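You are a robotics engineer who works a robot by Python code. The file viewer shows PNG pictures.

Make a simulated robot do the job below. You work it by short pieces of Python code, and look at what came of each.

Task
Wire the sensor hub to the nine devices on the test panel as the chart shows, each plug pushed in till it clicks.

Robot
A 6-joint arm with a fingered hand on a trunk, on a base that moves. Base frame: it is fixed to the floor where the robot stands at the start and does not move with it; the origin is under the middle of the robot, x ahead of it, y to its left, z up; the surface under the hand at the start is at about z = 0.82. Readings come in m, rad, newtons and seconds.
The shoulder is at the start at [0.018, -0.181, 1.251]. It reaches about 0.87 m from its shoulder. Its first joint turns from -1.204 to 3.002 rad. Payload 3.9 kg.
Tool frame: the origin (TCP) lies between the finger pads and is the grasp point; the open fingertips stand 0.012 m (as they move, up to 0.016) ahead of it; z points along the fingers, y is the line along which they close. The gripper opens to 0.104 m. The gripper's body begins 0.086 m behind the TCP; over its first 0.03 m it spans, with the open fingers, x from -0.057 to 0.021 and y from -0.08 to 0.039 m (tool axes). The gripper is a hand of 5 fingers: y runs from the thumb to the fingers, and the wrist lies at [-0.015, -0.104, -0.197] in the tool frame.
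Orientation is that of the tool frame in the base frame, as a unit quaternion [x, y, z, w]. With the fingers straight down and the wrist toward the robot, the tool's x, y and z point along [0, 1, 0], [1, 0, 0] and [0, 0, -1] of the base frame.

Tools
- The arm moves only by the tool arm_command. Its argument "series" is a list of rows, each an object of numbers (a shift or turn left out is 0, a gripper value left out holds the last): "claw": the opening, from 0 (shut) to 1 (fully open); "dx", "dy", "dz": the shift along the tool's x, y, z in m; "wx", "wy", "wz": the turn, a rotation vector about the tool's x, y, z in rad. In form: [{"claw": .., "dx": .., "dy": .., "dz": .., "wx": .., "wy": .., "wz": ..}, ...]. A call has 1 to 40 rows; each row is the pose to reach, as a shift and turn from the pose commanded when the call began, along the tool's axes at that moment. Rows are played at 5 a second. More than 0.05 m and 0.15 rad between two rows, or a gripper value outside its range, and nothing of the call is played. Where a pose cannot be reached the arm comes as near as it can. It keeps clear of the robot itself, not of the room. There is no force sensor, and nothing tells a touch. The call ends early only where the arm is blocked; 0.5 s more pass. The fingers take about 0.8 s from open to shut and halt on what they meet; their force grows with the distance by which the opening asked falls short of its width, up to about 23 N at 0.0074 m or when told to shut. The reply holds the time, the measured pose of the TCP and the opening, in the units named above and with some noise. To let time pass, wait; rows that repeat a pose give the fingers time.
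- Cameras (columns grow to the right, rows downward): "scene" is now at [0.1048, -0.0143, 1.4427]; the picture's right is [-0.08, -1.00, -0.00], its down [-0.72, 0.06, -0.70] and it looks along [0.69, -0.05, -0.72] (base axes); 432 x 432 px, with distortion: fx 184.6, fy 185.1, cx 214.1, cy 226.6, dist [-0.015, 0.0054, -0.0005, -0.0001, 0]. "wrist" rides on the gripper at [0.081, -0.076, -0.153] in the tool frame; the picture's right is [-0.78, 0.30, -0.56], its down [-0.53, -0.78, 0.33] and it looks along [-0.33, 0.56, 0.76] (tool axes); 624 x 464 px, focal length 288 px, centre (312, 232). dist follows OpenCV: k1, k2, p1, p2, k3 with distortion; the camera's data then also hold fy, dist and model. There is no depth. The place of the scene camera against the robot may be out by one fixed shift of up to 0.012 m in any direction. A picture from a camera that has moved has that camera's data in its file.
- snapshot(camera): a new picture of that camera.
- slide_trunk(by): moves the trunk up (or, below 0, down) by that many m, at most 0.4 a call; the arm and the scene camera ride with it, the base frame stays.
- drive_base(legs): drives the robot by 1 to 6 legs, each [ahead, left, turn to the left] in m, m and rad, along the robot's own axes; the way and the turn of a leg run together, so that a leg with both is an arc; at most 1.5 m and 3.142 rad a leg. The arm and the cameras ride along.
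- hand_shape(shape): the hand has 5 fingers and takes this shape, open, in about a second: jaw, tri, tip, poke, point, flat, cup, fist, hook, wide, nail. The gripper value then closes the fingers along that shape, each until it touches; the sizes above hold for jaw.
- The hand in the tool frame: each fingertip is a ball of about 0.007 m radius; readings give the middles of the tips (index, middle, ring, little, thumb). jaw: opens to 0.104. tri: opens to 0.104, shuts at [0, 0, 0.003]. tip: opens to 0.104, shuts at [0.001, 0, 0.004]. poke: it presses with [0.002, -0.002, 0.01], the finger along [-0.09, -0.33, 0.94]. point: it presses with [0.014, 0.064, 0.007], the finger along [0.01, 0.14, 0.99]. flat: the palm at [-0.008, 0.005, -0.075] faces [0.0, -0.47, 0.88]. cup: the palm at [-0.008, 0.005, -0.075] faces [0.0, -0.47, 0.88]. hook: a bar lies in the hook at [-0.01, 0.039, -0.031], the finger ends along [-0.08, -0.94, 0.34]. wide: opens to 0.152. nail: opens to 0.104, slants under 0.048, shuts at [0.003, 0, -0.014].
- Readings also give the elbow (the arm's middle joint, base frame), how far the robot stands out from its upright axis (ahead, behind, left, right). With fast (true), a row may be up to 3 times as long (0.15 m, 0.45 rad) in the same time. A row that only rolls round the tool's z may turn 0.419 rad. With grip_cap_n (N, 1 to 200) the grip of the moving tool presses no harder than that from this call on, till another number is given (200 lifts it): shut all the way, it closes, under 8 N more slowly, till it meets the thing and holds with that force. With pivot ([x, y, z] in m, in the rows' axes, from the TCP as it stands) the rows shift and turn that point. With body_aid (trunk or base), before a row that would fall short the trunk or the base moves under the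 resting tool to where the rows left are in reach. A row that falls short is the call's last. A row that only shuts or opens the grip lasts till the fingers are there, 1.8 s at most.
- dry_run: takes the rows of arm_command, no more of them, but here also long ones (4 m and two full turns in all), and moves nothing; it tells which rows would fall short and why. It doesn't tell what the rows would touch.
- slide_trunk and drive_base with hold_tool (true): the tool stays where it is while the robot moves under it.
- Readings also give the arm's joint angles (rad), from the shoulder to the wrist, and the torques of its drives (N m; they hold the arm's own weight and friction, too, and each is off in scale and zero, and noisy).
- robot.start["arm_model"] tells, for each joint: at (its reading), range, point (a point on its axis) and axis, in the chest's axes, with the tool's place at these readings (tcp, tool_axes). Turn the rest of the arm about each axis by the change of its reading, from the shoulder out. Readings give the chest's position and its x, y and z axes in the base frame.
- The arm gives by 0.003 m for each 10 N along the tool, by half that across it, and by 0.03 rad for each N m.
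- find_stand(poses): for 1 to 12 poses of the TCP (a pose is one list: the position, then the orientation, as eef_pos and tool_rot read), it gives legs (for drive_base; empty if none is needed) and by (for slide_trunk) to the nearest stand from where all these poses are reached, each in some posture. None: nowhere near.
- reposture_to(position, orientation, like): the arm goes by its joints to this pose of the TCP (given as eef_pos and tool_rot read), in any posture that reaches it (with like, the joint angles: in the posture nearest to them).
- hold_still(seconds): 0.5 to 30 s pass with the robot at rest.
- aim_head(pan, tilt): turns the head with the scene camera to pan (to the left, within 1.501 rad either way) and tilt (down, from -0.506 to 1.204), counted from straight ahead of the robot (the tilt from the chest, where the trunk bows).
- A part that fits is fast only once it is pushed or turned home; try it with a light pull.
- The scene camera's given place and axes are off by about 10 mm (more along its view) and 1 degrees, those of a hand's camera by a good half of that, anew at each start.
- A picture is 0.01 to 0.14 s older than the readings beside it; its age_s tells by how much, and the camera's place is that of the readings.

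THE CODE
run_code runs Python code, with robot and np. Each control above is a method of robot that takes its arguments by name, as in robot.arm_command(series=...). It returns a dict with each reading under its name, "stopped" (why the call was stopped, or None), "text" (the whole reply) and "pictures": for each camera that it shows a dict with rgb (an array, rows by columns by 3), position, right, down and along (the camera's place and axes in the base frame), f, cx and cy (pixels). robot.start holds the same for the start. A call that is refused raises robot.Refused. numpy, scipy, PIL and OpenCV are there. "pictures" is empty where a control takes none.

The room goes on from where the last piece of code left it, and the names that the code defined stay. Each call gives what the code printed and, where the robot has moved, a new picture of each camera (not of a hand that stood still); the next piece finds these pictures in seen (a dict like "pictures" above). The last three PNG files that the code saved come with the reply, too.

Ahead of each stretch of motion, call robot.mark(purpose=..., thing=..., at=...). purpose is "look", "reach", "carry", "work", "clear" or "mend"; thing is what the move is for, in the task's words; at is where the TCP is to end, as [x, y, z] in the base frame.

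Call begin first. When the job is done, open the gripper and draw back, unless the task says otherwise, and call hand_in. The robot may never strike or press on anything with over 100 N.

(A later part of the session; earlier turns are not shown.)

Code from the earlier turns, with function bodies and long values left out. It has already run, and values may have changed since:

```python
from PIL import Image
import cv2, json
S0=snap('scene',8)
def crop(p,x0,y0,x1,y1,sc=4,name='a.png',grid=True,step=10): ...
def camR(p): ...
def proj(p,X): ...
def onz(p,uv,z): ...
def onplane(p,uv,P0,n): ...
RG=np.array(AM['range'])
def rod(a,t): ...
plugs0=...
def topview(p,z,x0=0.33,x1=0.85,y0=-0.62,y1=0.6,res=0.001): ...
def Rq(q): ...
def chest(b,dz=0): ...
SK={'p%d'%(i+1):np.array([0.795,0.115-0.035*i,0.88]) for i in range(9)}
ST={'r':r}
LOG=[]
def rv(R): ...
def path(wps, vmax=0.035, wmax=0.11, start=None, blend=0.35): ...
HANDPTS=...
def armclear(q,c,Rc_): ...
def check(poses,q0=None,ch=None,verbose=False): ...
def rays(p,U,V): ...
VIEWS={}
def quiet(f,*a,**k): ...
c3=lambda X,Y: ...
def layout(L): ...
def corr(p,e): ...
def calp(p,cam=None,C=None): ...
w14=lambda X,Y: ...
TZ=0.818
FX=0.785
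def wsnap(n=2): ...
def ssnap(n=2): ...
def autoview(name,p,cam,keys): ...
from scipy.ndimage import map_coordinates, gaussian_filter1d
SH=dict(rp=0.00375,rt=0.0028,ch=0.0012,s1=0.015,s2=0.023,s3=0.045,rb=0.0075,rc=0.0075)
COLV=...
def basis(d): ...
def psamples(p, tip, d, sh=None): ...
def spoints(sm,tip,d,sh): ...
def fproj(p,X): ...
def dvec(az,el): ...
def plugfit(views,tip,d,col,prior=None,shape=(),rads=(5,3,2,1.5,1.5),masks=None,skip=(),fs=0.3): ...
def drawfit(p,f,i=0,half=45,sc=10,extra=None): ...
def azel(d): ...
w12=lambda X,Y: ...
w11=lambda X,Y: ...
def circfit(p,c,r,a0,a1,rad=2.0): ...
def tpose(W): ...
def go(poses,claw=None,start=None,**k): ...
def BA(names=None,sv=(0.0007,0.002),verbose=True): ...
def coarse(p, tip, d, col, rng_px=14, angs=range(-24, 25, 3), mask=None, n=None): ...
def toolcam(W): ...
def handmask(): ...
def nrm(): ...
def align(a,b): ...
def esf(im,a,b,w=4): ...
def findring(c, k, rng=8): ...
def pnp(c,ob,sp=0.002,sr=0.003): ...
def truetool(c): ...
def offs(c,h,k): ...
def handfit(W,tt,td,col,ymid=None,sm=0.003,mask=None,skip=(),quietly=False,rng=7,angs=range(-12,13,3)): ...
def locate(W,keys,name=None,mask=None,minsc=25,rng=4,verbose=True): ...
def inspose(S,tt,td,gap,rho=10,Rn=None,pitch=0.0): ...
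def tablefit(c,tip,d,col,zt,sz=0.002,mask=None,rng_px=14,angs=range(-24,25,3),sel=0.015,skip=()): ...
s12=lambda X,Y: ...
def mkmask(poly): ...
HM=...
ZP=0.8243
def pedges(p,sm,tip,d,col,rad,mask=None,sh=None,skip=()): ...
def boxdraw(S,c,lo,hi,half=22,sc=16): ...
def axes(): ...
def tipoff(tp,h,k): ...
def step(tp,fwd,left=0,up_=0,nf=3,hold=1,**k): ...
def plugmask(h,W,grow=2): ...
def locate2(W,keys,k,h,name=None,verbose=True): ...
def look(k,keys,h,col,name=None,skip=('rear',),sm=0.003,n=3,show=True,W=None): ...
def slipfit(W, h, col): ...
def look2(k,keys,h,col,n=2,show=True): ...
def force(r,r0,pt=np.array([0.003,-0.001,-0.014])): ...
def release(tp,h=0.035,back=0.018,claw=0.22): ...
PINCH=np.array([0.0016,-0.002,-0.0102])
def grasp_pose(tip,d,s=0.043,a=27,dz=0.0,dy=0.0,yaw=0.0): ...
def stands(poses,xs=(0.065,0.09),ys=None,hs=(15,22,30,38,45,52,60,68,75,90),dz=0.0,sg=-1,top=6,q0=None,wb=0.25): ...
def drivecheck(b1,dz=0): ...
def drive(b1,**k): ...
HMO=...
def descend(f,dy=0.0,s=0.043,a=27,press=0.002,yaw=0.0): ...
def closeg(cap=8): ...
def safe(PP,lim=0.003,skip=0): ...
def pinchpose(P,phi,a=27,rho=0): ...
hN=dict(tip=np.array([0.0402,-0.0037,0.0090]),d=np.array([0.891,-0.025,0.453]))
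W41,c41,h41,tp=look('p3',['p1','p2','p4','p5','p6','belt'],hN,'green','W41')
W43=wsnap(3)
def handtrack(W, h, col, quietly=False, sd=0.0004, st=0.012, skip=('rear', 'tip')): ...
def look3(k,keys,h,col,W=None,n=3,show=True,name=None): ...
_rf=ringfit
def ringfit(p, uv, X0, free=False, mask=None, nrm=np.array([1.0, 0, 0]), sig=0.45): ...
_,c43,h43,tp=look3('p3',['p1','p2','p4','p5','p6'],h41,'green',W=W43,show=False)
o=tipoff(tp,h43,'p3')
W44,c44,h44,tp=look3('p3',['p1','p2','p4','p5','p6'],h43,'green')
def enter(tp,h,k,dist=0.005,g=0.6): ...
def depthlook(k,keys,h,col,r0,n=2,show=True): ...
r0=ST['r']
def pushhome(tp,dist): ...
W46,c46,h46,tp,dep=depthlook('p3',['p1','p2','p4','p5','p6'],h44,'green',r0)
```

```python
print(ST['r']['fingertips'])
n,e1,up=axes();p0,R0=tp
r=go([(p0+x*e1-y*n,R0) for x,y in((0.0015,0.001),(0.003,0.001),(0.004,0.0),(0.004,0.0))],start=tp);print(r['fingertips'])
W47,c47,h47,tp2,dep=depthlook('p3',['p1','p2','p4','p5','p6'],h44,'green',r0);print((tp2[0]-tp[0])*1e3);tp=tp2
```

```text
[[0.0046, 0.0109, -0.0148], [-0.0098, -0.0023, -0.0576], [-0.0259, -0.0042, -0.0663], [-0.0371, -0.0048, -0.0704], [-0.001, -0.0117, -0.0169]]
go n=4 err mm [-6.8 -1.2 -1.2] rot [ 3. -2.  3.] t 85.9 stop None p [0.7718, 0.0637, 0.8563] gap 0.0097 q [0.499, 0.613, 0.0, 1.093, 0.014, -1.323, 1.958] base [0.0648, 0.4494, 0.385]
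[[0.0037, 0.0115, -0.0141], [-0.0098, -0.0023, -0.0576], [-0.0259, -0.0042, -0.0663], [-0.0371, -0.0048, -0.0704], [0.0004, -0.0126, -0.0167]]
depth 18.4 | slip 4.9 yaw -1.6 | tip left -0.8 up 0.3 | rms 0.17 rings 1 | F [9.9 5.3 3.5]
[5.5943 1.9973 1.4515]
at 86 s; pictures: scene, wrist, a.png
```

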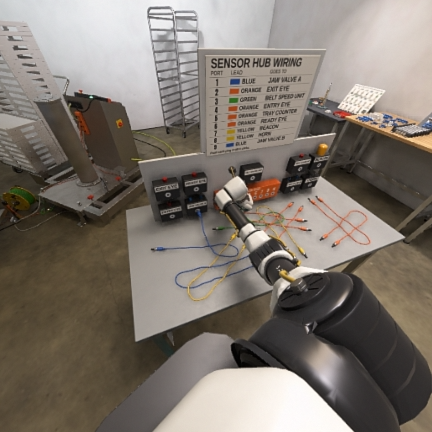

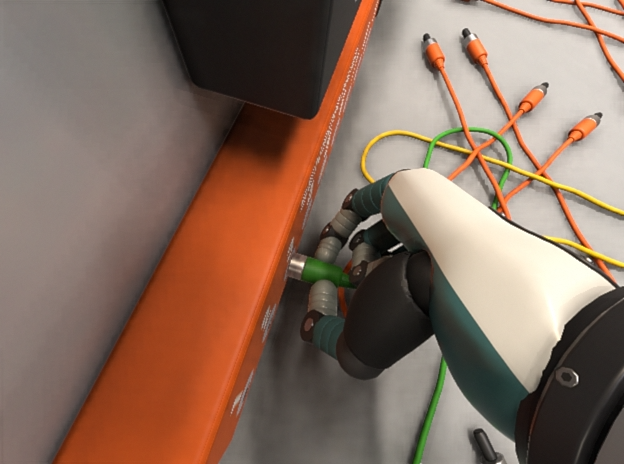

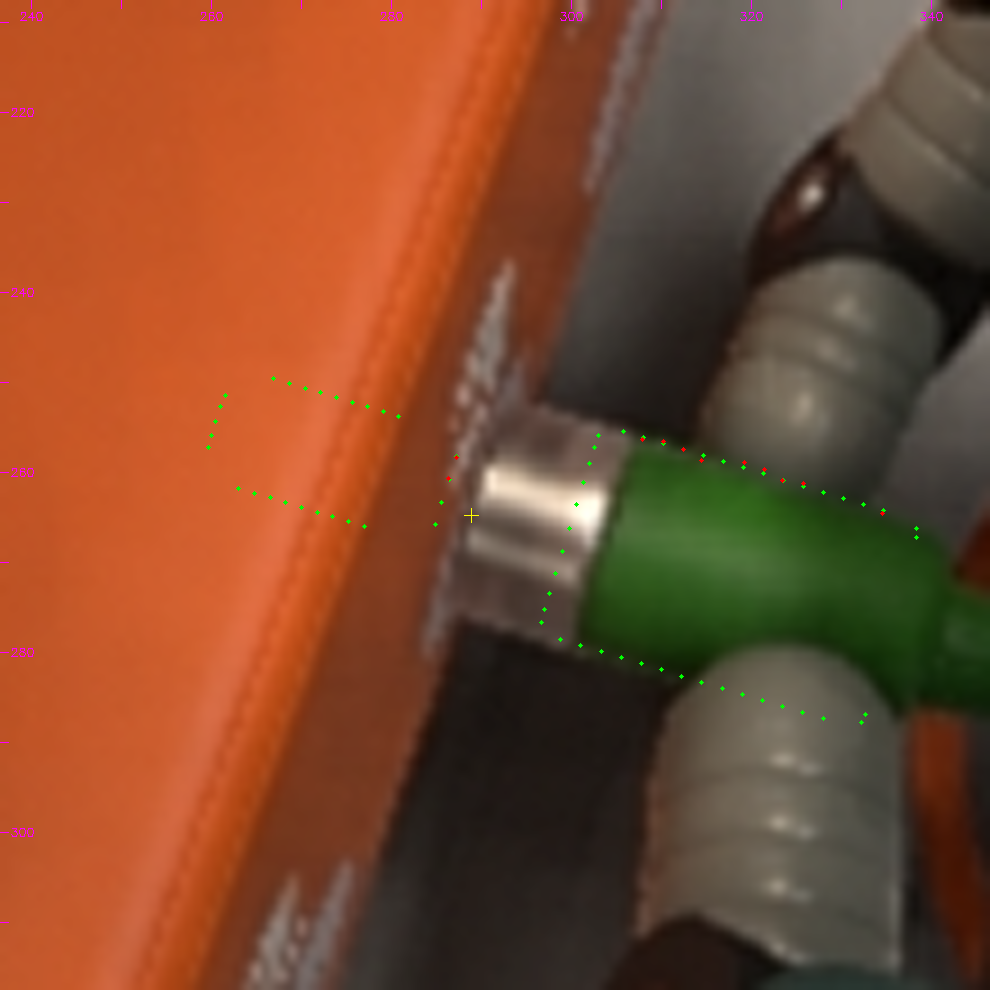

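```python
def slipfit(W,h,col):
    c=toolcam(W);tt,td=h['tip'],h['d'];nn=np.array([-td[2],0,td[0]])/np.hypot(td[0],td[2])
    im=c['rgb'].astype(float);Cc=cv2.GaussianBlur(im@COLV[col],(0,0),0.7);best=(-1e9,);ey=np.cross(nn,td)
    for a in range(-12,10,2):
        dd=rod(nn,np.radians(a))@td;t0=tt-0.043*td+0.043*dd;sm=[x for x in psamples(c,t0,dd) if x[0] in('front','body')];N=np.array([x[4] for x in sm])*1.3;isf=np.array([x[0]=='front' for x in sm])
        for s in np.arange(-0.003,0.0131,0.0007):
            for y in(-0.002,-0.001,0,0.001,0.002):
                t=t0-s*dd+y*ey;uv=fproj(c,spoints(sm,t,dd,SH));ok=HM[uv[:,1].round().astype(int),uv[:,0].round().astype(int)]|isf
                g=map_coordinates(Cc,(uv-N).T[::-1],order=1)-map_coordinates(Cc,(uv+N).T[::-1],order=1);sc=(np.clip(g,-10,40)*ok*(1+isf)).sum()
                if sc>best[0]: best=(sc,t,dd)
    f=plugfit([c],best[1],best[2],col,prior=lambda t,d:[((t-0.038*d)-(tt-0.038*td))@nn/0.0001,d@nn/0.002,(d-best[2])@ey/0.03],rads=(1.5,1.5),masks=[HM],skip=('rear','tip','pin','base'));f['cW']=c
    f['mid']=f['tip']-0.038*f['d'];return f
def pull(tp,F,extra=5.0):
    n,e1,up=axes();p0,R0=tp;D=(F[0]+extra)/1750.;s=-F[1]/2000.*e1
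    return go([(p0-x*D*n+x*s,R0) for x in(0.4,0.8,1.0)],start=tp)
pull(tp,force(ST['r'],r0)[0])
W48,c48,h48,tp,dep=depthlook('p3',['p1','p2','p4','p5','p6'],h44,'green',r0)
```

```text
go n=3 err mm [-7.8 -6.  -1. ] rot [-4.  0. 10.] t 86.9 stop None p [0.7699, 0.0637, 0.8575] gap 0.0095 q [0.473, 0.625, 0.0, 1.131, 0.03, -1.33, 1.963] base [0.0648, 0.4495, 0.387]
depth 16.4 | slip 5.9 yaw 1.7 | tip left -1.1 up -0.0 | rms 0.48 rings 2 | F [-4.9  3.1  3.5]
at 87 s; pictures: scene, wrist, a.png
```

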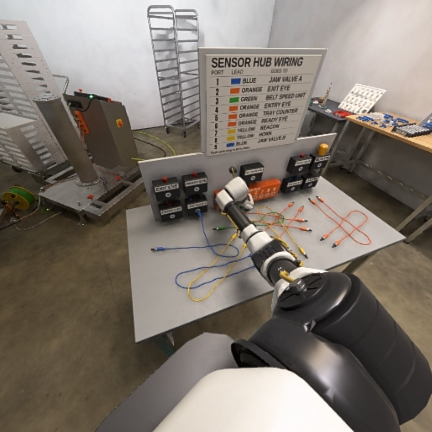

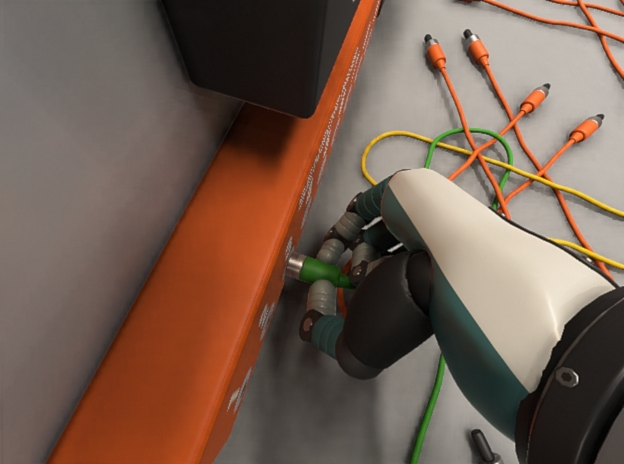

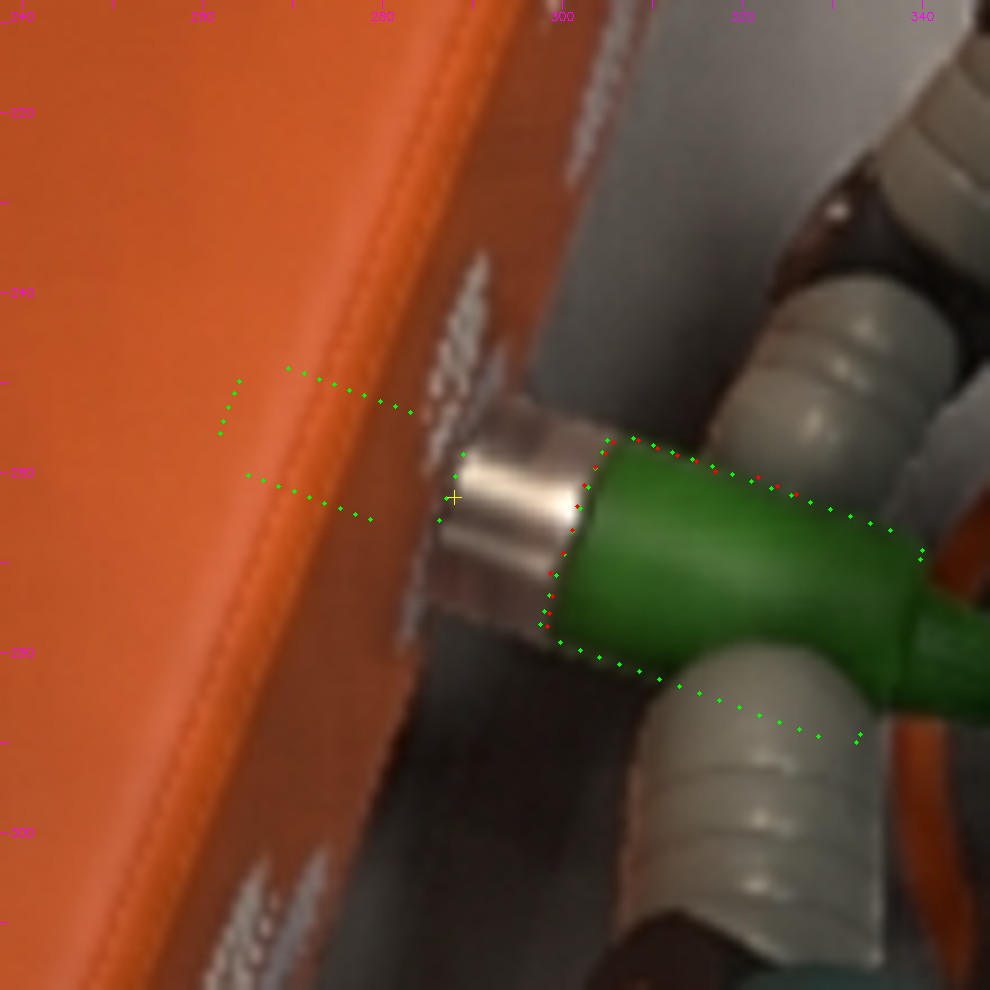

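```python
print(HANDPTS, TZ, FX, RG)
S=ssnap(3);Image.fromarray(topview(calp(S),0.822)).save('a.png')
Image.fromarray(cv2.resize(S['rgb'].astype(np.uint8),None,fx=2.5,fy=2.5,interpolation=cv2.INTER_CUBIC)).save('b.png')
```

```text
[((0.083, -0.08, -0.165), 0.018), ((-0.015, -0.071, -0.153), 0.045), ((-0.015, -0.02, -0.1), 0.042), ((0.002, 0.047, -0.034), 0.009), ((-0.045, 0.025, -0.045), 0.01), ((0.008, 0.03, -0.06), 0.013)] 0.818 0.785 [[-1.1519  2.9671]
 [-0.4014  2.5656]
 [ 0.      0.    ]
 [ 0.0349  2.5133]
 [-2.8623  2.8623]
 [-2.0071  2.0071]
 [-3.002   3.002 ]]
at 87 s; pictures: a.png, b.png
```

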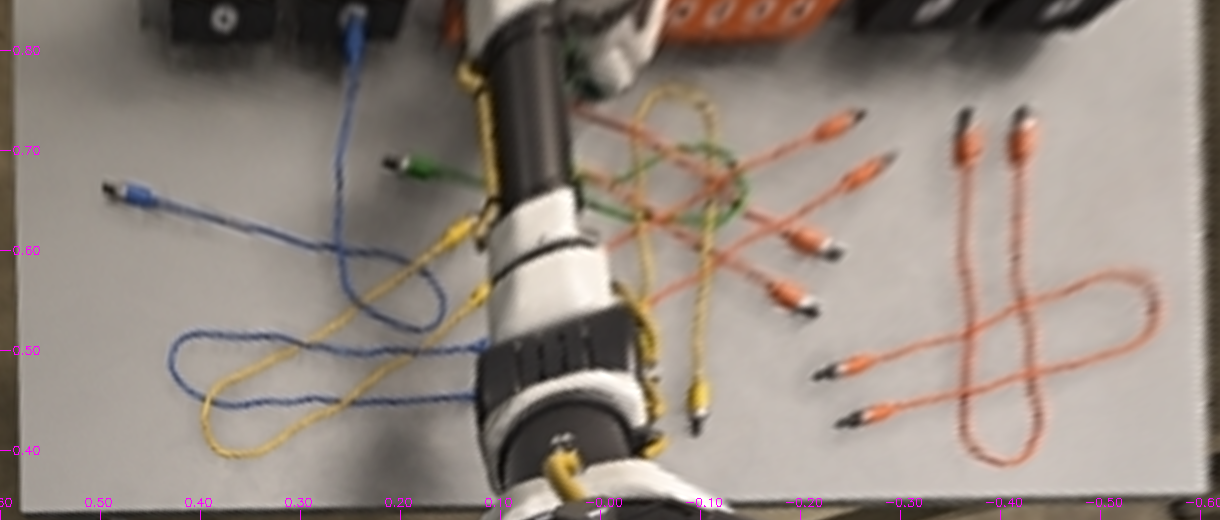

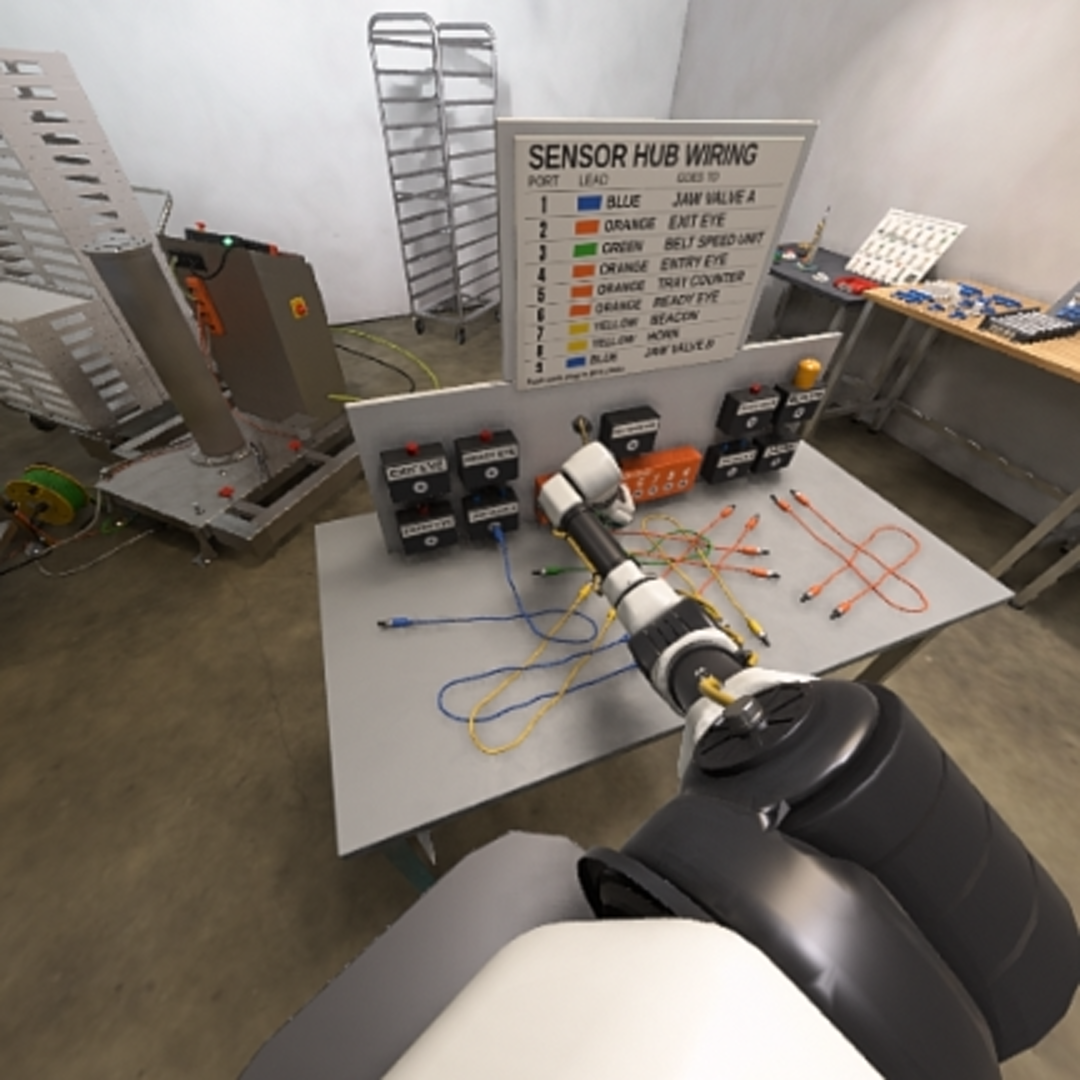

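```python
r=release(tp)
W=wsnap(2);Image.fromarray(W['rgb']).resize((1248,928),Image.BICUBIC).save('a.png')
for k,(a,b) in plugs0.items():
    t=onz(calp(S0),a,ZP);e=onz(calp(S0),b,ZP);print(k,t.round(4),np.degrees(np.arctan2(*(t-e)[[1,0]])).round(0),np.linalg.norm(t-e).round(3))
```

```text
go n=5 err mm [ 3.  -1.6 -1.7] rot [ 1.  1. -2.] t 88.4 stop None p [0.7485, 0.0553, 0.8924] gap 0.0234 q [0.38, 0.714, 0.0, 1.326, 0.127, -1.454, 1.997] base [0.0646, 0.4495, 0.385]
B1a [0.6618 0.5005 0.8243] 78.0 0.054
B1b [0.6108 0.5118 0.8243] 77.0 0.055
B2a [0.5071 0.074  0.8243] -88.0 0.053
B2b [0.454  0.0771 0.8243] -90.0 0.052
Y1a [0.6362 0.1133 0.8243] -58.0 0.053
Y1b [0.5823 0.0882 0.8243] -52.0 0.056
Ga [0.7475 0.2061 0.8243] 78.0 0.052
Gb [0.6933 0.2172 0.8243] 79.0 0.051
Y2a [ 0.4079 -0.0411  0.8243] 177.0 0.057
Y2b [ 0.4149 -0.0946  0.8243] 176.0 0.059
OCa [ 0.591  -0.2301  0.8243] -121.0 0.053
OCb [ 0.534  -0.2143  0.8243] -124.0 0.052
ODa [ 0.7359 -0.2599  0.8243] -67.0 0.056
ODb [ 0.6919 -0.2905  0.8243] -58.0 0.055
OAa [ 0.7371 -0.3628  0.8243] 1.0 0.05
OAb [ 0.7404 -0.4175  0.8243] 3.0 0.049
OBa [ 0.474  -0.2128  0.8243] 103.0 0.053
OBb [ 0.4262 -0.2364  0.8243] 104.0 0.054
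at 88 s; pictures: scene, wrist, a.png
```

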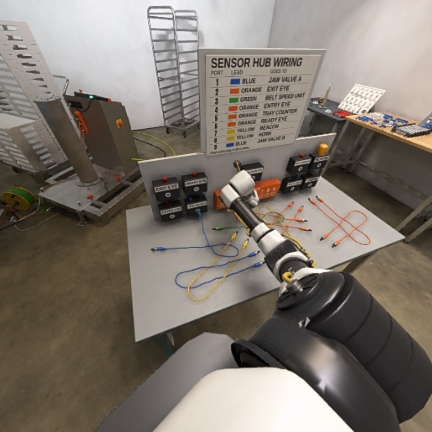

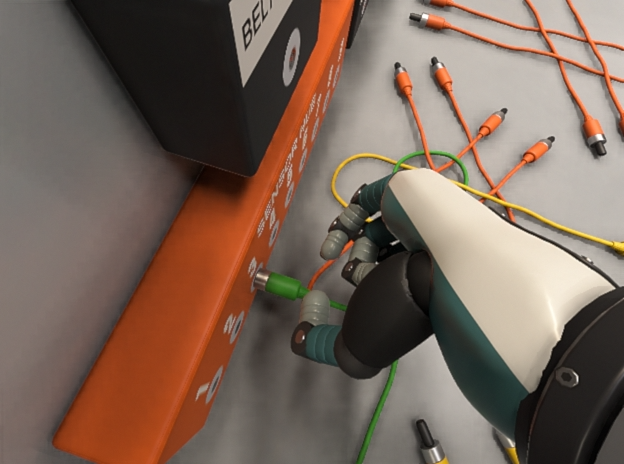

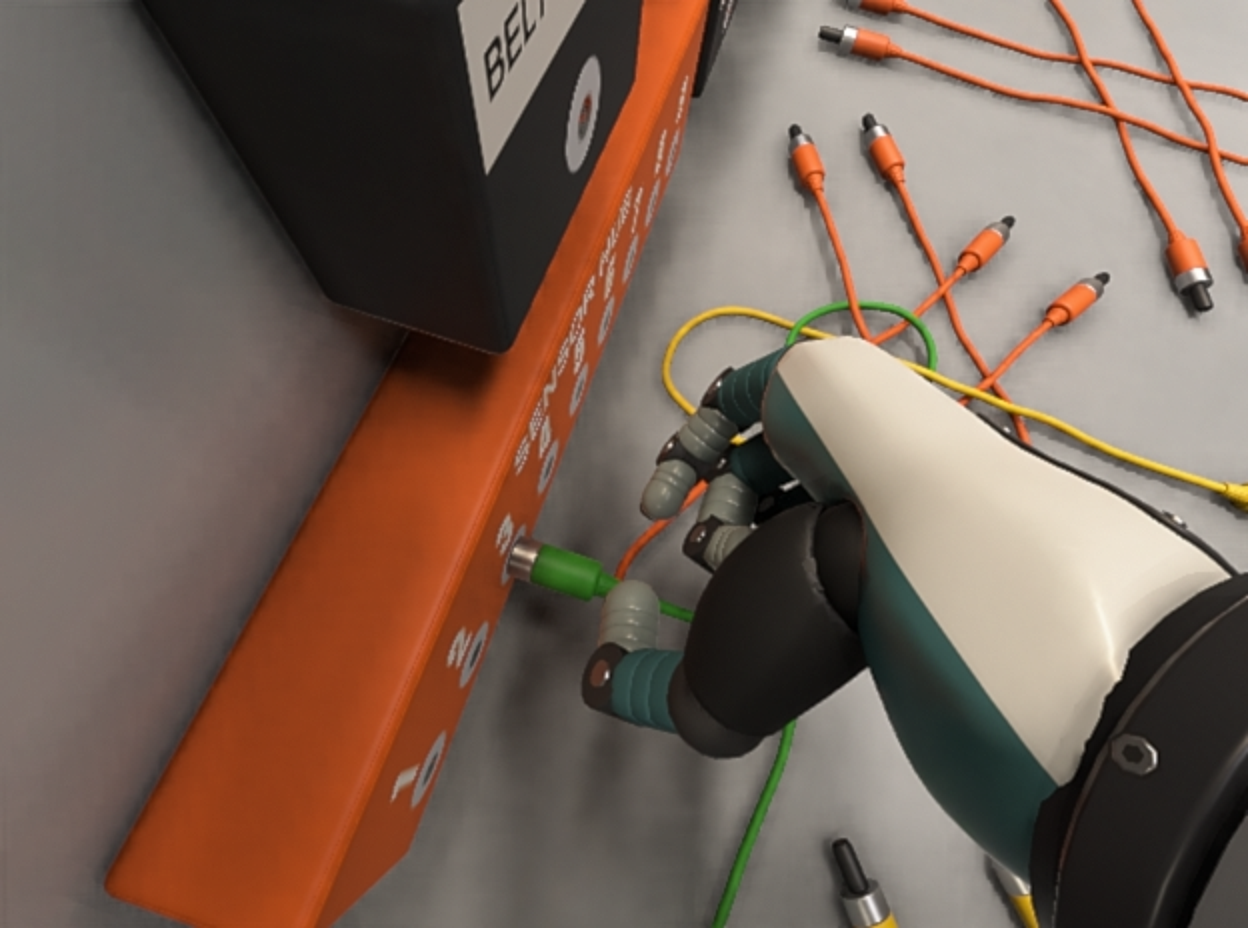

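```python
Wg=W;c=locate(W,['p1','p2','p4','p5','belt'],mask=HMO);cg=c
PL={}
for k,(a,b) in plugs0.items():
    t=onz(calp(S0),a,ZP);e=onz(calp(S0),b,ZP);d=(t-e)/np.linalg.norm(t-e);PL[k]=(t,d)
for k in ['ODa','ODb','OCa','OCb','OAa']:
    f=tablefit(c,*PL[k],'orange',ZP,0.0005,rng_px=10,angs=range(-9,10,3));PL[k]=(f['tip'],f['d'])
    if k=='ODa': Image.fromarray(drawfit(c,f,0,40,10)).save('a.png')
# box corners on the face plane
n,e1,up=axes()
for nm,uv in dict(belt_ll=(251,176),hub_ul=(159,463),hub_ll=(205,425),belt_lr=(319,39),hub_ur=(352,0)).items():
    print(nm,onplane(c,uv,SK['p5'],n).round(3))
Sc=calp(S0);crop(S0,110,150,310,230,6,'b.png')
```

```text
rings {'p1': 0.04, 'p2': 0.04, 'p4': 0.07, 'p5': 0.06, 'belt': 0.03} e [ 1.3 -0.8  1.2 -2.6  0.8  1.3]
plug [ 0.7335 -0.2622  0.8225] z30 0.8242 [-64.   -3.3] n 53 rms 0.38 sc 2693 | in tool mid [-28.6 289.3  -8. ] [0.458 0.885 0.086]
plug [ 0.6903 -0.2901  0.8238] z30 0.8241 [-59.7  -0.5] n 58 rms 0.30 sc 2731 | in tool mid [-66.4 318.4 -33.8] [0.534 0.842 0.08 ]
plug [ 0.5912 -0.2381  0.8237] z30 0.8242 [-116.5   -0.9] n 66 rms 0.29 sc 2662 | in tool mid [-128.  267.  -53.] [-0.311  0.882 -0.354]
plug [ 0.5324 -0.2161  0.8236] z30 0.8242 [-123.8   -1.1] n 65 rms 0.25 sc 2682 | in tool mid [-178.6  248.4  -74.4] [-0.417  0.821 -0.39 ]
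plug [ 0.7364 -0.3631  0.8239] z30 0.8245 [-0.5 -1.2] n 62 rms 0.27 sc 2573 | in tool mid [-31.  421.1 -41.2] [0.881 0.004 0.473]
belt_ll [0.788 0.04  0.969]
hub_ul [0.786 0.157 0.921]
hub_ll [0.786 0.161 0.841]
belt_lr [ 0.79  -0.062  0.963]
hub_ur [ 0.791 -0.17   0.928]
at 88 s; pictures: a.png, b.png
```

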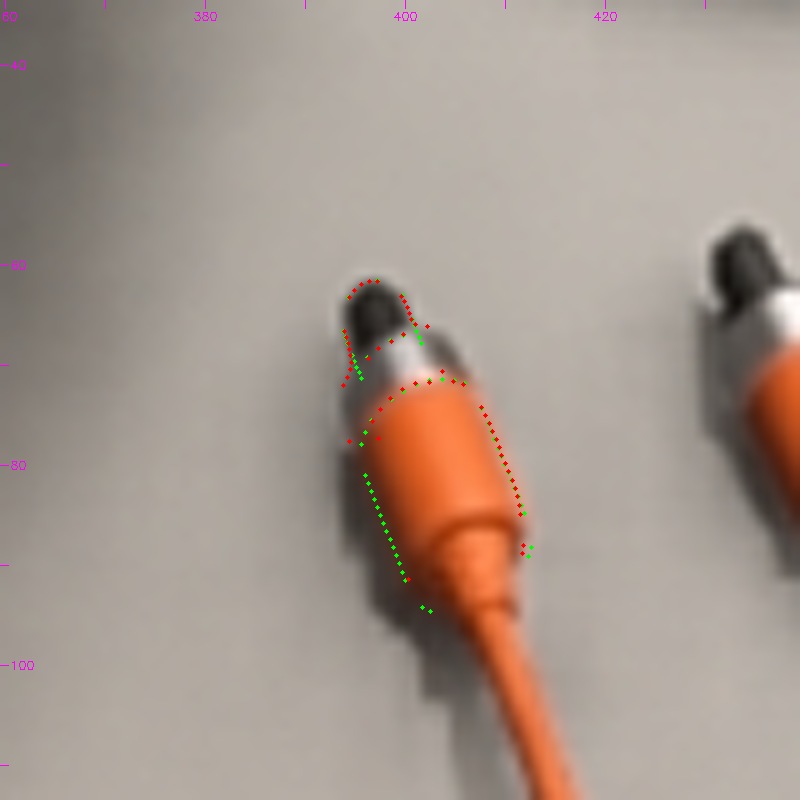

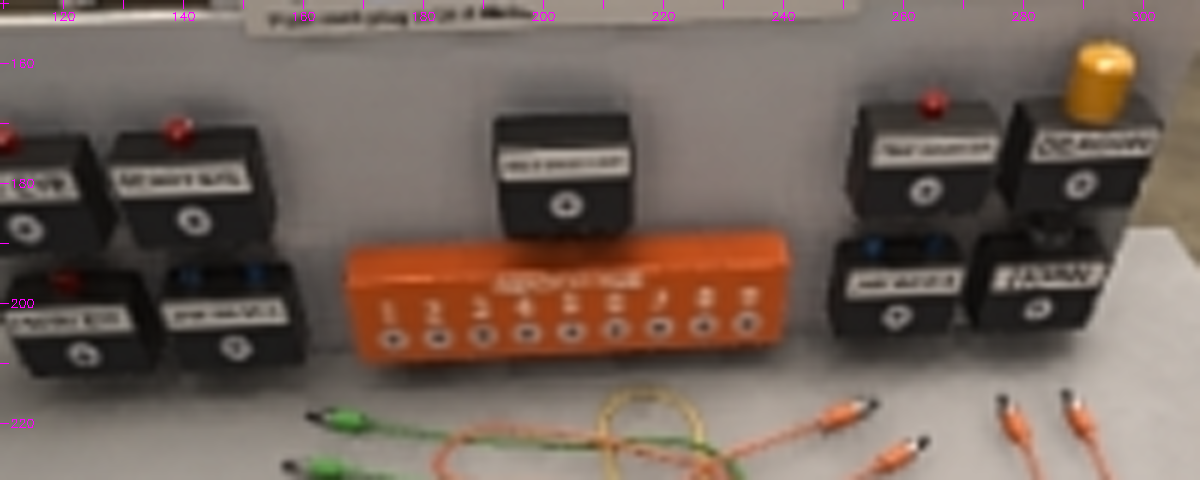

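```python
tc=toolcam(W)
for nm,uv in dict(thumbtip=(316,303),thumbIP=(302,340),thumbMP=(357,355),idxtip=(331,248),idxDIP=(335,226),idxPIP=(362,196),idxMCP=(400,185)).items():
    print(nm,onplane(tc,uv,np.array([0.002,0,0]),np.array([1.,0,0])).round(3))
print(ST['r']['fingertips'])
PLUGGED={'jva':'B1','p3':'G'}
def obst(P):
    P=np.atleast_2d(P);n,e1,up=axes();O=SK['p5'];Q=np.c_[(P-O)@n,(P-O)@e1+O[1],P[:,2]]
    def box(lo,hi,X=Q):
        d=np.maximum(np.maximum(np.array(lo)-X,X-np.array(hi)),0);return np.linalg.norm(d,axis=1)
    D=[box((0.355,-0.62,TZ-0.04),(1,0.58,TZ),P),box((-0.001,-0.19,0.83),(0.1,0.165,0.928)),box((0.04,-0.49,TZ),(0.1,0.46,1.16)),box((0.03,-0.31,1.13),(0.1,0.26,1.55)),box((0.0,-0.425,1.03),(0.1,-0.38,1.11))]
    for k,s in SK.items():
        if k[0]!='p': D.append(box((-0.001,s[1]-0.052,s[2]-0.024),(0.1,s[1]+0.052,s[2]+0.052)))
        if k in PLUGGED and k!=SKIPK[0]:
            t=np.clip(Q[:,0],-0.035,0);D.append(np.linalg.norm(Q-np.c_[t,np.full(len(Q),s[1]),np.full(len(Q),s[2])],axis=1)-0.0073)
    return np.min(D,0)
SKIPK=[None]
for k in['ODa','ODb','OCa','OCb']:
    gp=grasp_pose(*PL[k]);print(k,[round(float(obst(gp[0]+gp[1]@np.array(x))[0]-r_),3) for x,r_ in HANDPTS+[((-0.015,-0.104,-0.197),0.05)]])
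I=lambda k,rho:inspose(SK[k],hN['tip'],hN['d'],-0.016,rho=rho,pitch=0.5)
I0=lambda k,rho:inspose(SK[k],hN['tip'],hN['d'],0.03,rho=rho,pitch=0.5)
G=lambda k,dz=0:grasp_pose(*PL[k],dz=dz)
for dz in(0,0.1):
    print('dz',dz,'ODa');stands([G('ODa'),I('p4',15)],dz=dz,top=4)
    print('dz',dz,'ODb');stands([G('ODb'),I('p4',15)],dz=dz,top=4)
```

```text
thumbtip [ 0.002 -0.022 -0.016]
thumbIP [ 0.002 -0.042 -0.014]
thumbMP [ 0.002 -0.051 -0.059]
idxtip [ 0.002  0.018 -0.013]
idxDIP [ 0.002  0.038 -0.009]
idxPIP [ 0.002  0.054 -0.032]
idxMCP [ 0.002  0.042 -0.066]
[[0.0031, 0.0186, -0.0139], [-0.0086, -0.0039, -0.0473], [-0.0244, -0.0067, -0.0563], [-0.0366, -0.0085, -0.0624], [0.0024, -0.0189, -0.015]]
ODa [0.021, 0.006, 0.037, 0.019, 0.007, 0.041, -0.014]
ODb [0.038, 0.058, 0.037, 0.019, 0.006, 0.041, 0.047]
OCa [0.094, 0.039, 0.037, 0.019, 0.006, 0.041, 0.021]
OCb [0.153, 0.081, 0.037, 0.019, 0.006, 0.041, 0.059]
dz 0 ODa
0.065 0.45 h22 m=-1.00 
0.090 0.21 h38 m=0.12 [[0.52, 0.78, 0.56, 0.06, -1.73, 2.88], [0.1, 0.7, 1.63, 0.13, -1.65, 2.43]]
0.090 0.13 h30 m=0.08 [[0.75, 0.51, 0.5, -0.23, -1.8, 2.93], [0.45, 0.23, 1.39, -0.34, -1.65, 2.18]]
0.090 0.17 h38 m=0.06 [[0.48, 0.74, 0.71, 0.07, -1.84, 2.94], [0.21, 0.56, 1.59, -0.01, -1.7, 2.37]]
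0.065 0.17 h45 m=0.06 [[0.46, 0.84, 0.54, 0.17, -1.75, 2.94], [0.05, 0.8, 1.6, 0.23, -1.65, 2.57]]
dz 0 ODb
0.065 0.45 h22 m=-1.00 
0.090 0.21 h22 m=0.26 [[0.62, 0.55, 0.68, -0.23, -1.73, 2.75], [0.49, 0.23, 1.33, -0.31, -1.56, 2.06]]
0.090 0.25 h30 m=0.21 [[0.39, 0.77, 0.77, 0.06, -1.72, 2.79], [0.27, 0.55, 1.51, -0.01, -1.6, 2.22]]
0.065 0.21 h30 m=0.22 [[0.55, 0.69, 0.63, -0.08, -1.7, 2.78], [0.42, 0.43, 1.35, -0.14, -1.58, 2.17]]
0.090 0.29 h30 m=0.20 [[0.49, 0.8, 0.55, 0.01, -1.57, 2.72], [0.2, 0.66, 1.52, 0.11, -1.55, 2.25]]
dz 0.1 ODa
0.065 0.45 h22 m=-1.00 
0.090 -0.11 h90 m=0.30 [[-0.71, 1.06, 1.05, 1.49, -1.47, -2.55], [-0.73, 1.21, 1.58, 0.82, -1.29, -2.71]]
0.090 0.05 h75 m=0.22 [[-0.55, 1.0, 0.92, 1.19, -1.5, -2.79], [-0.91, 1.3, 1.69, 0.71, -1.13, -2.71]]
0.065 -0.11 h90 m=0.19 [[-0.51, 1.0, 0.81, 1.35, -1.56, -2.69], [-0.65, 1.17, 1.48, 0.81, -1.29, -2.82]]
0.090 -0.07 h68 m=0.13 [[0.0, 0.81, 0.89, 0.7, -1.85, -2.76], [0.08, 0.6, 1.35, 0.06, -1.64, 2.88]]
dz 0.1 ODb
0.065 0.45 h22 m=-1.00 
0.090 0.01 h60 m=0.22 [[-0.3, 0.88, 1.22, 0.77, -1.77, -2.73], [0.04, 0.59, 1.41, 0.04, -1.59, 2.78]]
0.090 0.05 h75 m=0.21 [[-0.94, 1.08, 1.26, 1.33, -1.28, -2.61], [-0.91, 1.3, 1.69, 0.71, -1.13, -2.71]]
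0.090 0.05 h60 m=0.15 [[-0.4, 0.93, 1.19, 0.84, -1.68, -2.76], [-0.1, 0.69, 1.49, 0.15, -1.55, 2.85]]
0.065 -0.03 h60 m=0.16 [[-0.06, 0.79, 1.04, 0.59, -1.84, -2.84], [0.24, 0.51, 1.2, -0.06, -1.55, 2.7]]
at 88 s; pictures: none, as the robot has not moved
```

```python
Image.fromarray(topview(calp(S0),0.821,0.36,0.82,-0.36,0.28,0.0005)).save('a.png')
print({k:(v['cam'],np.round(v['p']['position'],2).tolist()) for k,v in VIEWS.items()})
Image.fromarray(topview(cg,0.821,0.40,0.80,-0.36,0.2,0.0005)).save('b.png')
```

```text
{'W0': ('w', [0.32, -0.42, 1.41]), 'W2': ('w', [0.55, 0.28, 1.42]), 'S0': ('s', [0.1, -0.01, 1.44]), 'S1': ('s', [0.1, 0.03, 1.44]), 'S2': ('s', [0.17, 0.46, 1.44]), 'W3': ('w', [0.59, 0.43, 1.2]), 'W4': ('w', [0.52, 0.47, 1.11]), 'S4': ('s', [0.17, 0.46, 1.44]), 'W5': ('w', [0.52, 0.48, 1.02]), 'W6': ('w', [0.52, 0.48, 1.01]), 'W8': ('w', [0.52, 0.48, 1.01]), 'W13': ('w', [0.72, 0.3, 1.06]), 'W14': ('w', [0.75, 0.3, 1.06]), 'W15': ('w', [0.75, 0.3, 1.06]), 'W20': ('w', [0.71, 0.36, 1.01]), 'W21': ('w', [0.69, 0.36, 1.04]), 'W22': ('w', [0.72, 0.37, 0.99]), 'W23': ('w', [0.73, 0.37, 0.99]), 'W27': ('w', [0.74, 0.29, 1.05]), 'W38': ('w', [0.66, 0.19, 1.01]), 'W39': ('w', [0.66, 0.19, 0.99]), 'W40': ('w', [0.66, 0.19, 0.99]), 'W41': ('w', [0.74, 0.1, 1.04])}
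at 88 s; pictures: a.png, b.png
```

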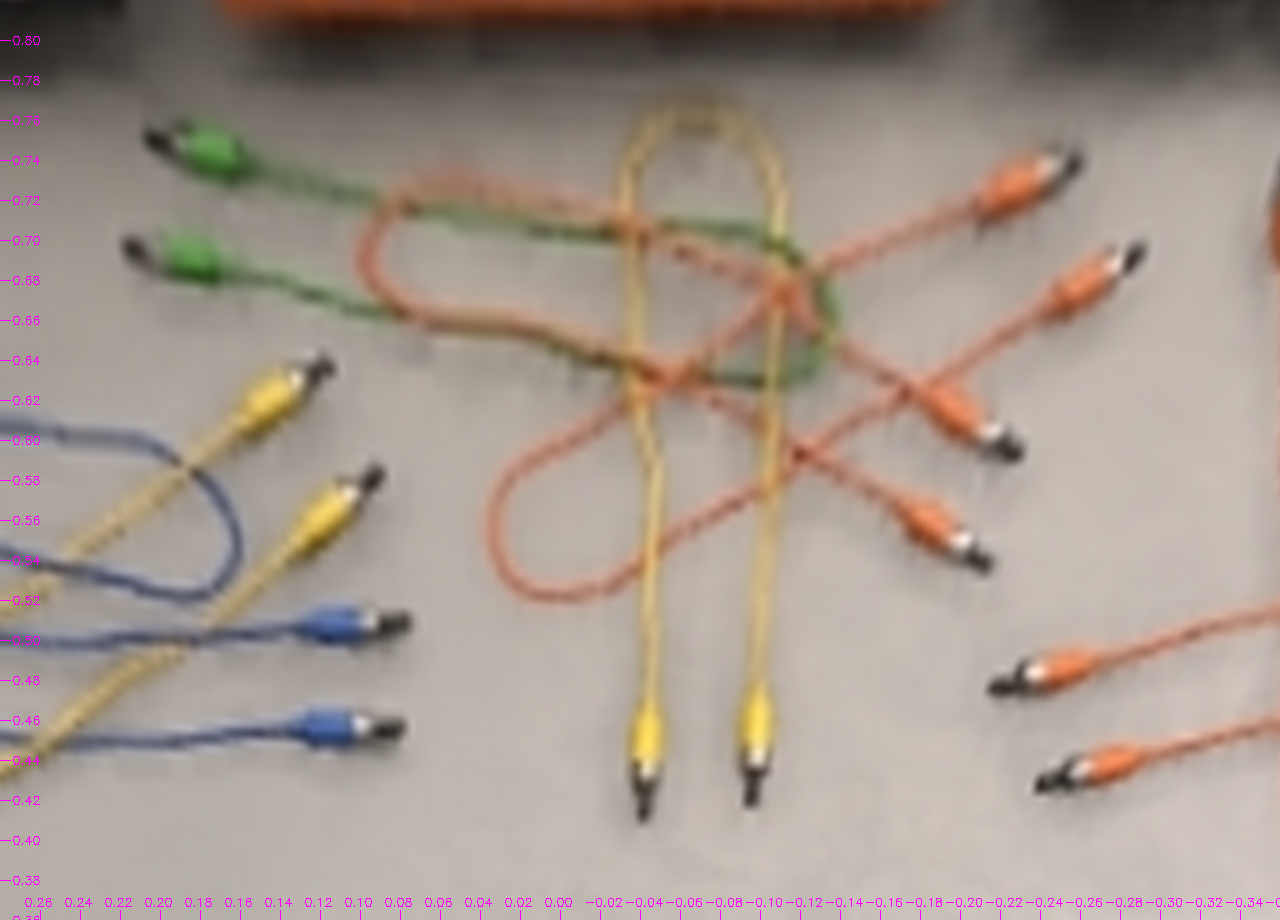

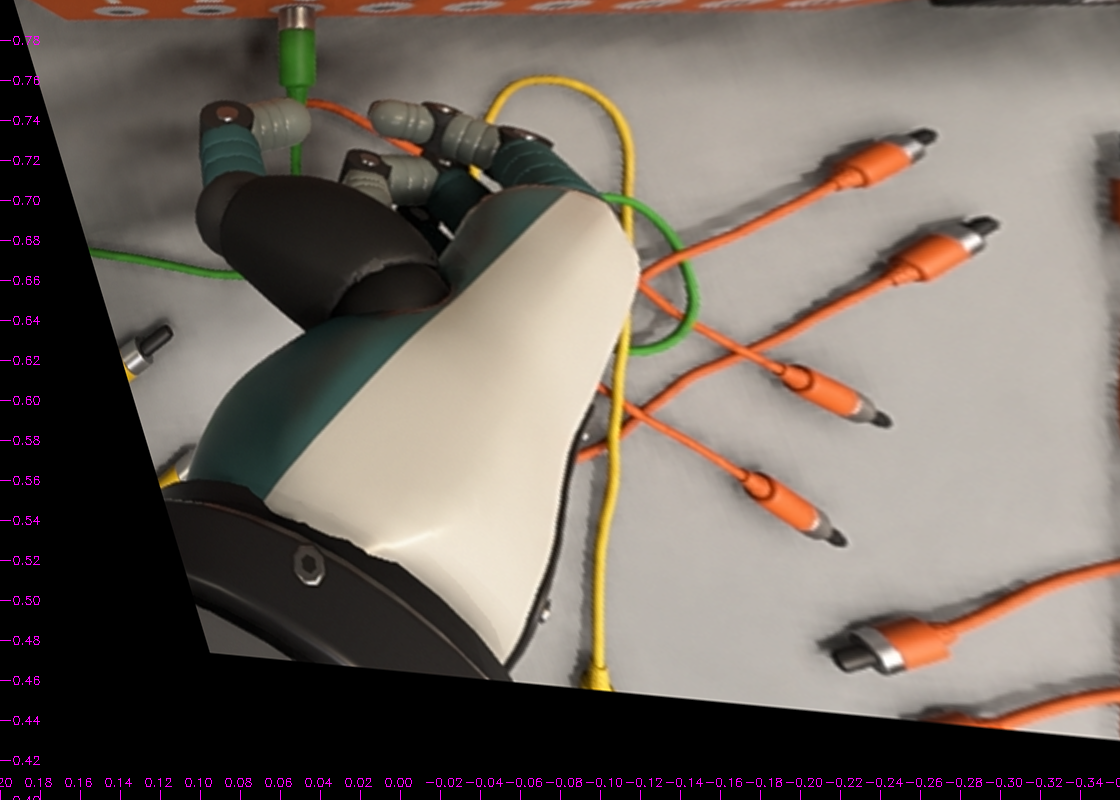

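```python
n,e1,up=axes()
for i in range(len(LOG)-9,len(LOG)):
    r=LOG[i];p=np.array(r['eef_pos']);R=Rq(r['tool_rot']);P=p+R@PINCH-SK['p3'];Rr=Rq(r0['tool_rot'])
    print(i,r['time_s'],'pinch fwd,left,up',(np.array([P@n,P@e1,P[2]])*1e3).round(1),'rot',(rv(R@Rr.T)*1e3).round(0),'F',force(r,r0)[0],'gap',r['finger_gap'],r['fingertips'][0],r['fingertips'][4])
print(r0['time_s'],Rq(r0['tool_rot']).round(3))
print(robot.start['arm_model'])
```

```text
42 71.8 pinch fwd,left,up [-55.8 106.  -42.4] rot [-172. -130. 1324.] F [ 4.9  3.4 -5.6] gap 0.0109 [0.003, 0.0123, -0.0133] [0.0029, -0.0142, -0.0152]
43 75.8 pinch fwd,left,up [-57.    0.7  -0.6] rot [-1.  3. -4.] F [-0.3 -0.1 -0.1] gap 0.01 [0.0028, 0.0119, -0.0135] [0.0029, -0.0142, -0.0152]
44 76.8 pinch fwd,left,up [-45.3   5.3   2.6] rot [-4.  0. -1.] F [-0.9  1.1  0.7] gap 0.01 [0.0041, 0.0105, -0.0139] [0.0009, -0.0144, -0.0154]
45 79.3 pinch fwd,left,up [-46.1   2.2  -0.6] rot [0. 0. 0.] F [0. 0. 0.] gap 0.0099 [0.0037, 0.0102, -0.0134] [0.0022, -0.0145, -0.0152]
46 82.5 pinch fwd,left,up [-41.2   3.3   1.6] rot [0. 0. 0.] F [0.3 0.9 0.6] gap 0.01 [0.0037, 0.0102, -0.0134] [0.0022, -0.0145, -0.0152]
47 84.6 pinch fwd,left,up [-26.    2.8  -0.1] rot [ 4.  1. -7.] F [23.5 -0.8  2.4] gap 0.0099 [0.0046, 0.0109, -0.0148] [-0.001, -0.0117, -0.0169]
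48 85.9 pinch fwd,left,up [-19.1   3.9  -0.4] rot [ 3. -1. -6.] F [9.9 5.3 3.5] gap 0.0097 [0.0037, 0.0115, -0.0141] [0.0004, -0.0126, -0.0167]
49 86.9 pinch fwd,left,up [-21.    3.9   0.8] rot [ 5. -4.  5.] F [-4.9  3.1  3.5] gap 0.0095 [0.0035, 0.0115, -0.0141] [0.0016, -0.012, -0.0172]
50 88.4 pinch fwd,left,up [-42.5  -4.2  35.7] rot [ 5. -4.  3.] F [ 0.3 -0.  -1.1] gap 0.0234 [0.0031, 0.0186, -0.0139] [0.0024, -0.0189, -0.015]
79.3 [[ 0.891 -0.012  0.453]
 [-0.104 -0.979  0.178]
 [ 0.441 -0.206 -0.874]]
{'at': [0.68923, 1.5769, 0.0, 1.86419, 1.5783, -1.58336, 0.29147], 'range': [[-1.15192, 2.96706], [-0.40143, 2.56563], [0.0, 0.0], [0.03491, 2.51327], [-2.86234, 2.86234], [-2.00713, 2.00713], [-3.00197, 3.00197]], 'point': [[0.0397, -0.1063, 0.0015], [0.0397, -0.176, 0.0018], [0.0393, -0.2753, 0.0027], [0.0614, -0.5068, 0.0238], [0.1397, -0.5071, 0.0883], [0.306, -0.5061, 0.2248], [0.3404, -0.5064, 0.1819]], 'axis': [[-0.0001, -1.0, 0.0042], [-0.7716, -0.0026, -0.6361], [0.0, 0.0, 0.0], [-0.6361, 0.0095, 0.7715], [0.7398, 0.2917, 0.6063], [0.224, -0.9565, 0.1868], [0.6251, -0.006, -0.7805]], 'slides': [False, False, False, False, False, False, False], 'tcp': [0.4162, -0.4925, 0.0307], 'tool_axes': [[0.0003, 1.0, -0.0075], [0.9996, -0.0001, 0.0295], [0.0295, -0.0075, -0.9995]]}
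at 88 s; pictures: none, as the robot has not moved
```

```python
HANDPTS=[((0.083,-0.08,-0.165),0.018),((-0.015,-0.071,-0.153),0.045),((-0.015,-0.02,-0.1),0.042),((0.002,0.05,-0.033),0.009),((-0.045,0.025,-0.045),0.01),((0.008,0.03,-0.06),0.013),((0.002,-0.051,-0.059),0.013),((0.0,-0.033,-0.075),0.022)]
PL['ODa']=(PL['ODa'][0]*[1,1,0]+[0,0,ZP],dvec(np.radians(-64.5),0))
for k in['ODb','OCa','OCb','OAa']:
    t,d=PL[k];PL[k]=(t*[1,1,0]+[0,0,ZP],dvec(np.arctan2(d[1],d[0]),0))
g1=grasp_pose(*PL['ODa'],yaw=13);g1h=grasp_pose(*PL['ODa'],yaw=13,dz=0.035)
for gp in(g1,g1h):print([round(float(obst(gp[0]+gp[1]@np.array(x))[0]-r_),3) for x,r_ in HANDPTS+[((-0.015,-0.104,-0.197),0.05)]])
res=stands([g1,I('p4',15),G('OAb'),I('p5',15)],xs=(0.09,),ys=np.arange(0.35,-0.1,-0.02),top=6,wb=0.1)
b,m,Q=res[1];print([armclear(q,*chest(b)) for q in Q])
res2=stands([G('OCa'),I('p6',15)],xs=(0.09,),top=6,wb=0.1)
```

```text
[0.036, 0.027, 0.037, 0.018, 0.006, 0.041, 0.037, 0.041, 0.009]
[0.036, 0.042, 0.054, 0.053, 0.041, 0.076, 0.037, 0.048, 0.009]
0.065 0.45 h22 m=-1.00 
0.090 0.23 h30 m=0.30 [[0.55, 0.67, 0.65, -0.14, -1.63, 2.69], [0.3, 0.49, 1.5, -0.07, -1.62, 2.21], [-0.2, 1.08, 0.76, 0.51, -0.6, 2.02], [0.24, 0.59, 1.51, 0.04, -1.58, 2.23]]
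0.090 0.21 h30 m=0.29 [[0.54, 0.64, 0.71, -0.14, -1.69, 2.71], [0.33, 0.44, 1.48, -0.13, -1.63, 2.2], [-0.32, 1.11, 0.9, 0.47, -0.65, 2.18], [0.28, 0.54, 1.5, -0.02, -1.6, 2.22]]
0.090 0.19 h30 m=0.28 [[0.53, 0.61, 0.76, -0.16, -1.73, 2.73], [0.37, 0.38, 1.46, -0.18, -1.64, 2.19], [-0.4, 1.14, 1.01, 0.44, -0.69, 2.3], [0.31, 0.48, 1.49, -0.08, -1.62, 2.21]]
0.090 0.13 h22 m=0.24 [[0.75, 0.36, 0.59, -0.43, -1.71, 2.74], [0.57, 0.05, 1.23, -0.48, -1.55, 2.11], [-0.02, 0.91, 1.15, 0.17, -0.97, 2.09], [0.54, 0.13, 1.28, -0.41, -1.56, 2.08]]
0.090 0.11 h22 m=0.24 [[0.75, 0.32, 0.61, -0.44, -1.74, 2.76], [0.59, 0.01, 1.2, -0.52, -1.55, 2.13], [-0.03, 0.9, 1.21, 0.14, -1.02, 2.12], [0.56, 0.09, 1.26, -0.45, -1.56, 2.1]]
0.090 0.17 h30 m=0.24 [[0.53, 0.58, 0.79, -0.18, -1.77, 2.74], [0.4, 0.33, 1.44, -0.24, -1.64, 2.18], [-0.47, 1.16, 1.1, 0.42, -0.74, 2.39], [0.34, 0.42, 1.48, -0.14, -1.63, 2.2]]
[(np.float64(0.008276983623983603), np.float64(0.006151069753892355)), (np.float64(0.08234855712302665), np.float64(0.013568531589968211)), (np.float64(0.07332142629449849), np.float64(0.006151069753892688)), (np.float64(0.07516884735693517), np.float64(0.010482687879467888))]
0.065 0.45 h22 m=-1.00 
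0.090 -0.07 h60 m=0.15 [[-0.38, 1.27, 1.45, 1.88, -1.69, -1.7], [0.02, 0.76, 1.69, 0.22, -1.86, 2.82]]
0.090 0.05 h52 m=0.13 [[-0.33, 1.24, 1.32, 1.74, -1.81, -1.91], [-0.19, 0.97, 1.79, 0.41, -1.68, 2.88]]
0.090 0.01 h52 m=0.11 [[-0.21, 1.15, 1.37, 1.66, -1.9, -1.81], [0.01, 0.76, 1.71, 0.2, -1.79, 2.71]]
0.090 -0.11 h60 m=0.12 [[-0.19, 1.14, 1.45, 1.75, -1.83, -1.59], [0.18, 0.61, 1.59, 0.04, -1.89, 2.71]]
0.090 -0.31 h75 m=0.14 [[0.0, 1.03, 1.34, 1.72, -1.83, -1.36], [0.49, 0.52, 1.17, -0.08, -1.86, 2.79]]
0.090 -0.23 h68 m=0.11 [[-0.06, 1.05, 1.42, 1.71, -1.85, -1.42], [0.38, 0.51, 1.36, -0.08, -1.9, 2.73]]
at 88 s; pictures: none, as the robot has not moved
```

```python
b1=np.array([0.088,0.21,np.radians(30)])
hov=grasp_pose(*PL['ODa'],yaw=15,dz=0.034)
robot.mark(purpose='reach',thing='orange lead, first plug',at=hov[0].tolist())
PP=path([pinchpose([0.69,-0.01,0.935],-40,27,0)]);safe(PP);go(PP,claw=0.22)
drive(b1)
print(check(path([hov])))
S=ssnap(2);Image.fromarray(topview(calp(S),0.822)).save('a.png')
```

```text
{'ok': True, 'marg': np.float64(0.18), 'step': np.float64(0.06), 'arm': np.float64(0.058), 'hand': np.float64(0.05), 'q': array([ 0.58,  0.65,  0.  ,  1.06, -0.24, -1.83,  2.36])}
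go n=9 err mm [-0.1 -1.7 -0.2] rot [ 2.  1. -7.] t 90.8 stop None p [0.6913, -0.0119, 0.9254] gap 0.0234 q [0.574, 0.644, 0.0, 1.086, -0.243, -1.852, 2.365] base [0.0646, 0.4495, 0.385]
drive clear [ 0.005 -0.001] max base x 0.088 tcp ends [ 0.77  -0.159  0.93 ]
Traceback (most recent call last):
  File "code90", line 5, in <module>
    drive(b1)
    ~~~~~^^^^
  File "code67", line 10, in drive
    leg,cl,xm=drivecheck(b1);assert (k.get('hold_tool') or cl>0.008) and xm<0.115
                                    ^^^^^^^^^^^^^^^^^^^^^^^^^^^^^^^^^^^^^^^^^^^^^
AssertionError
at 91 s; pictures: scene, wrist
```

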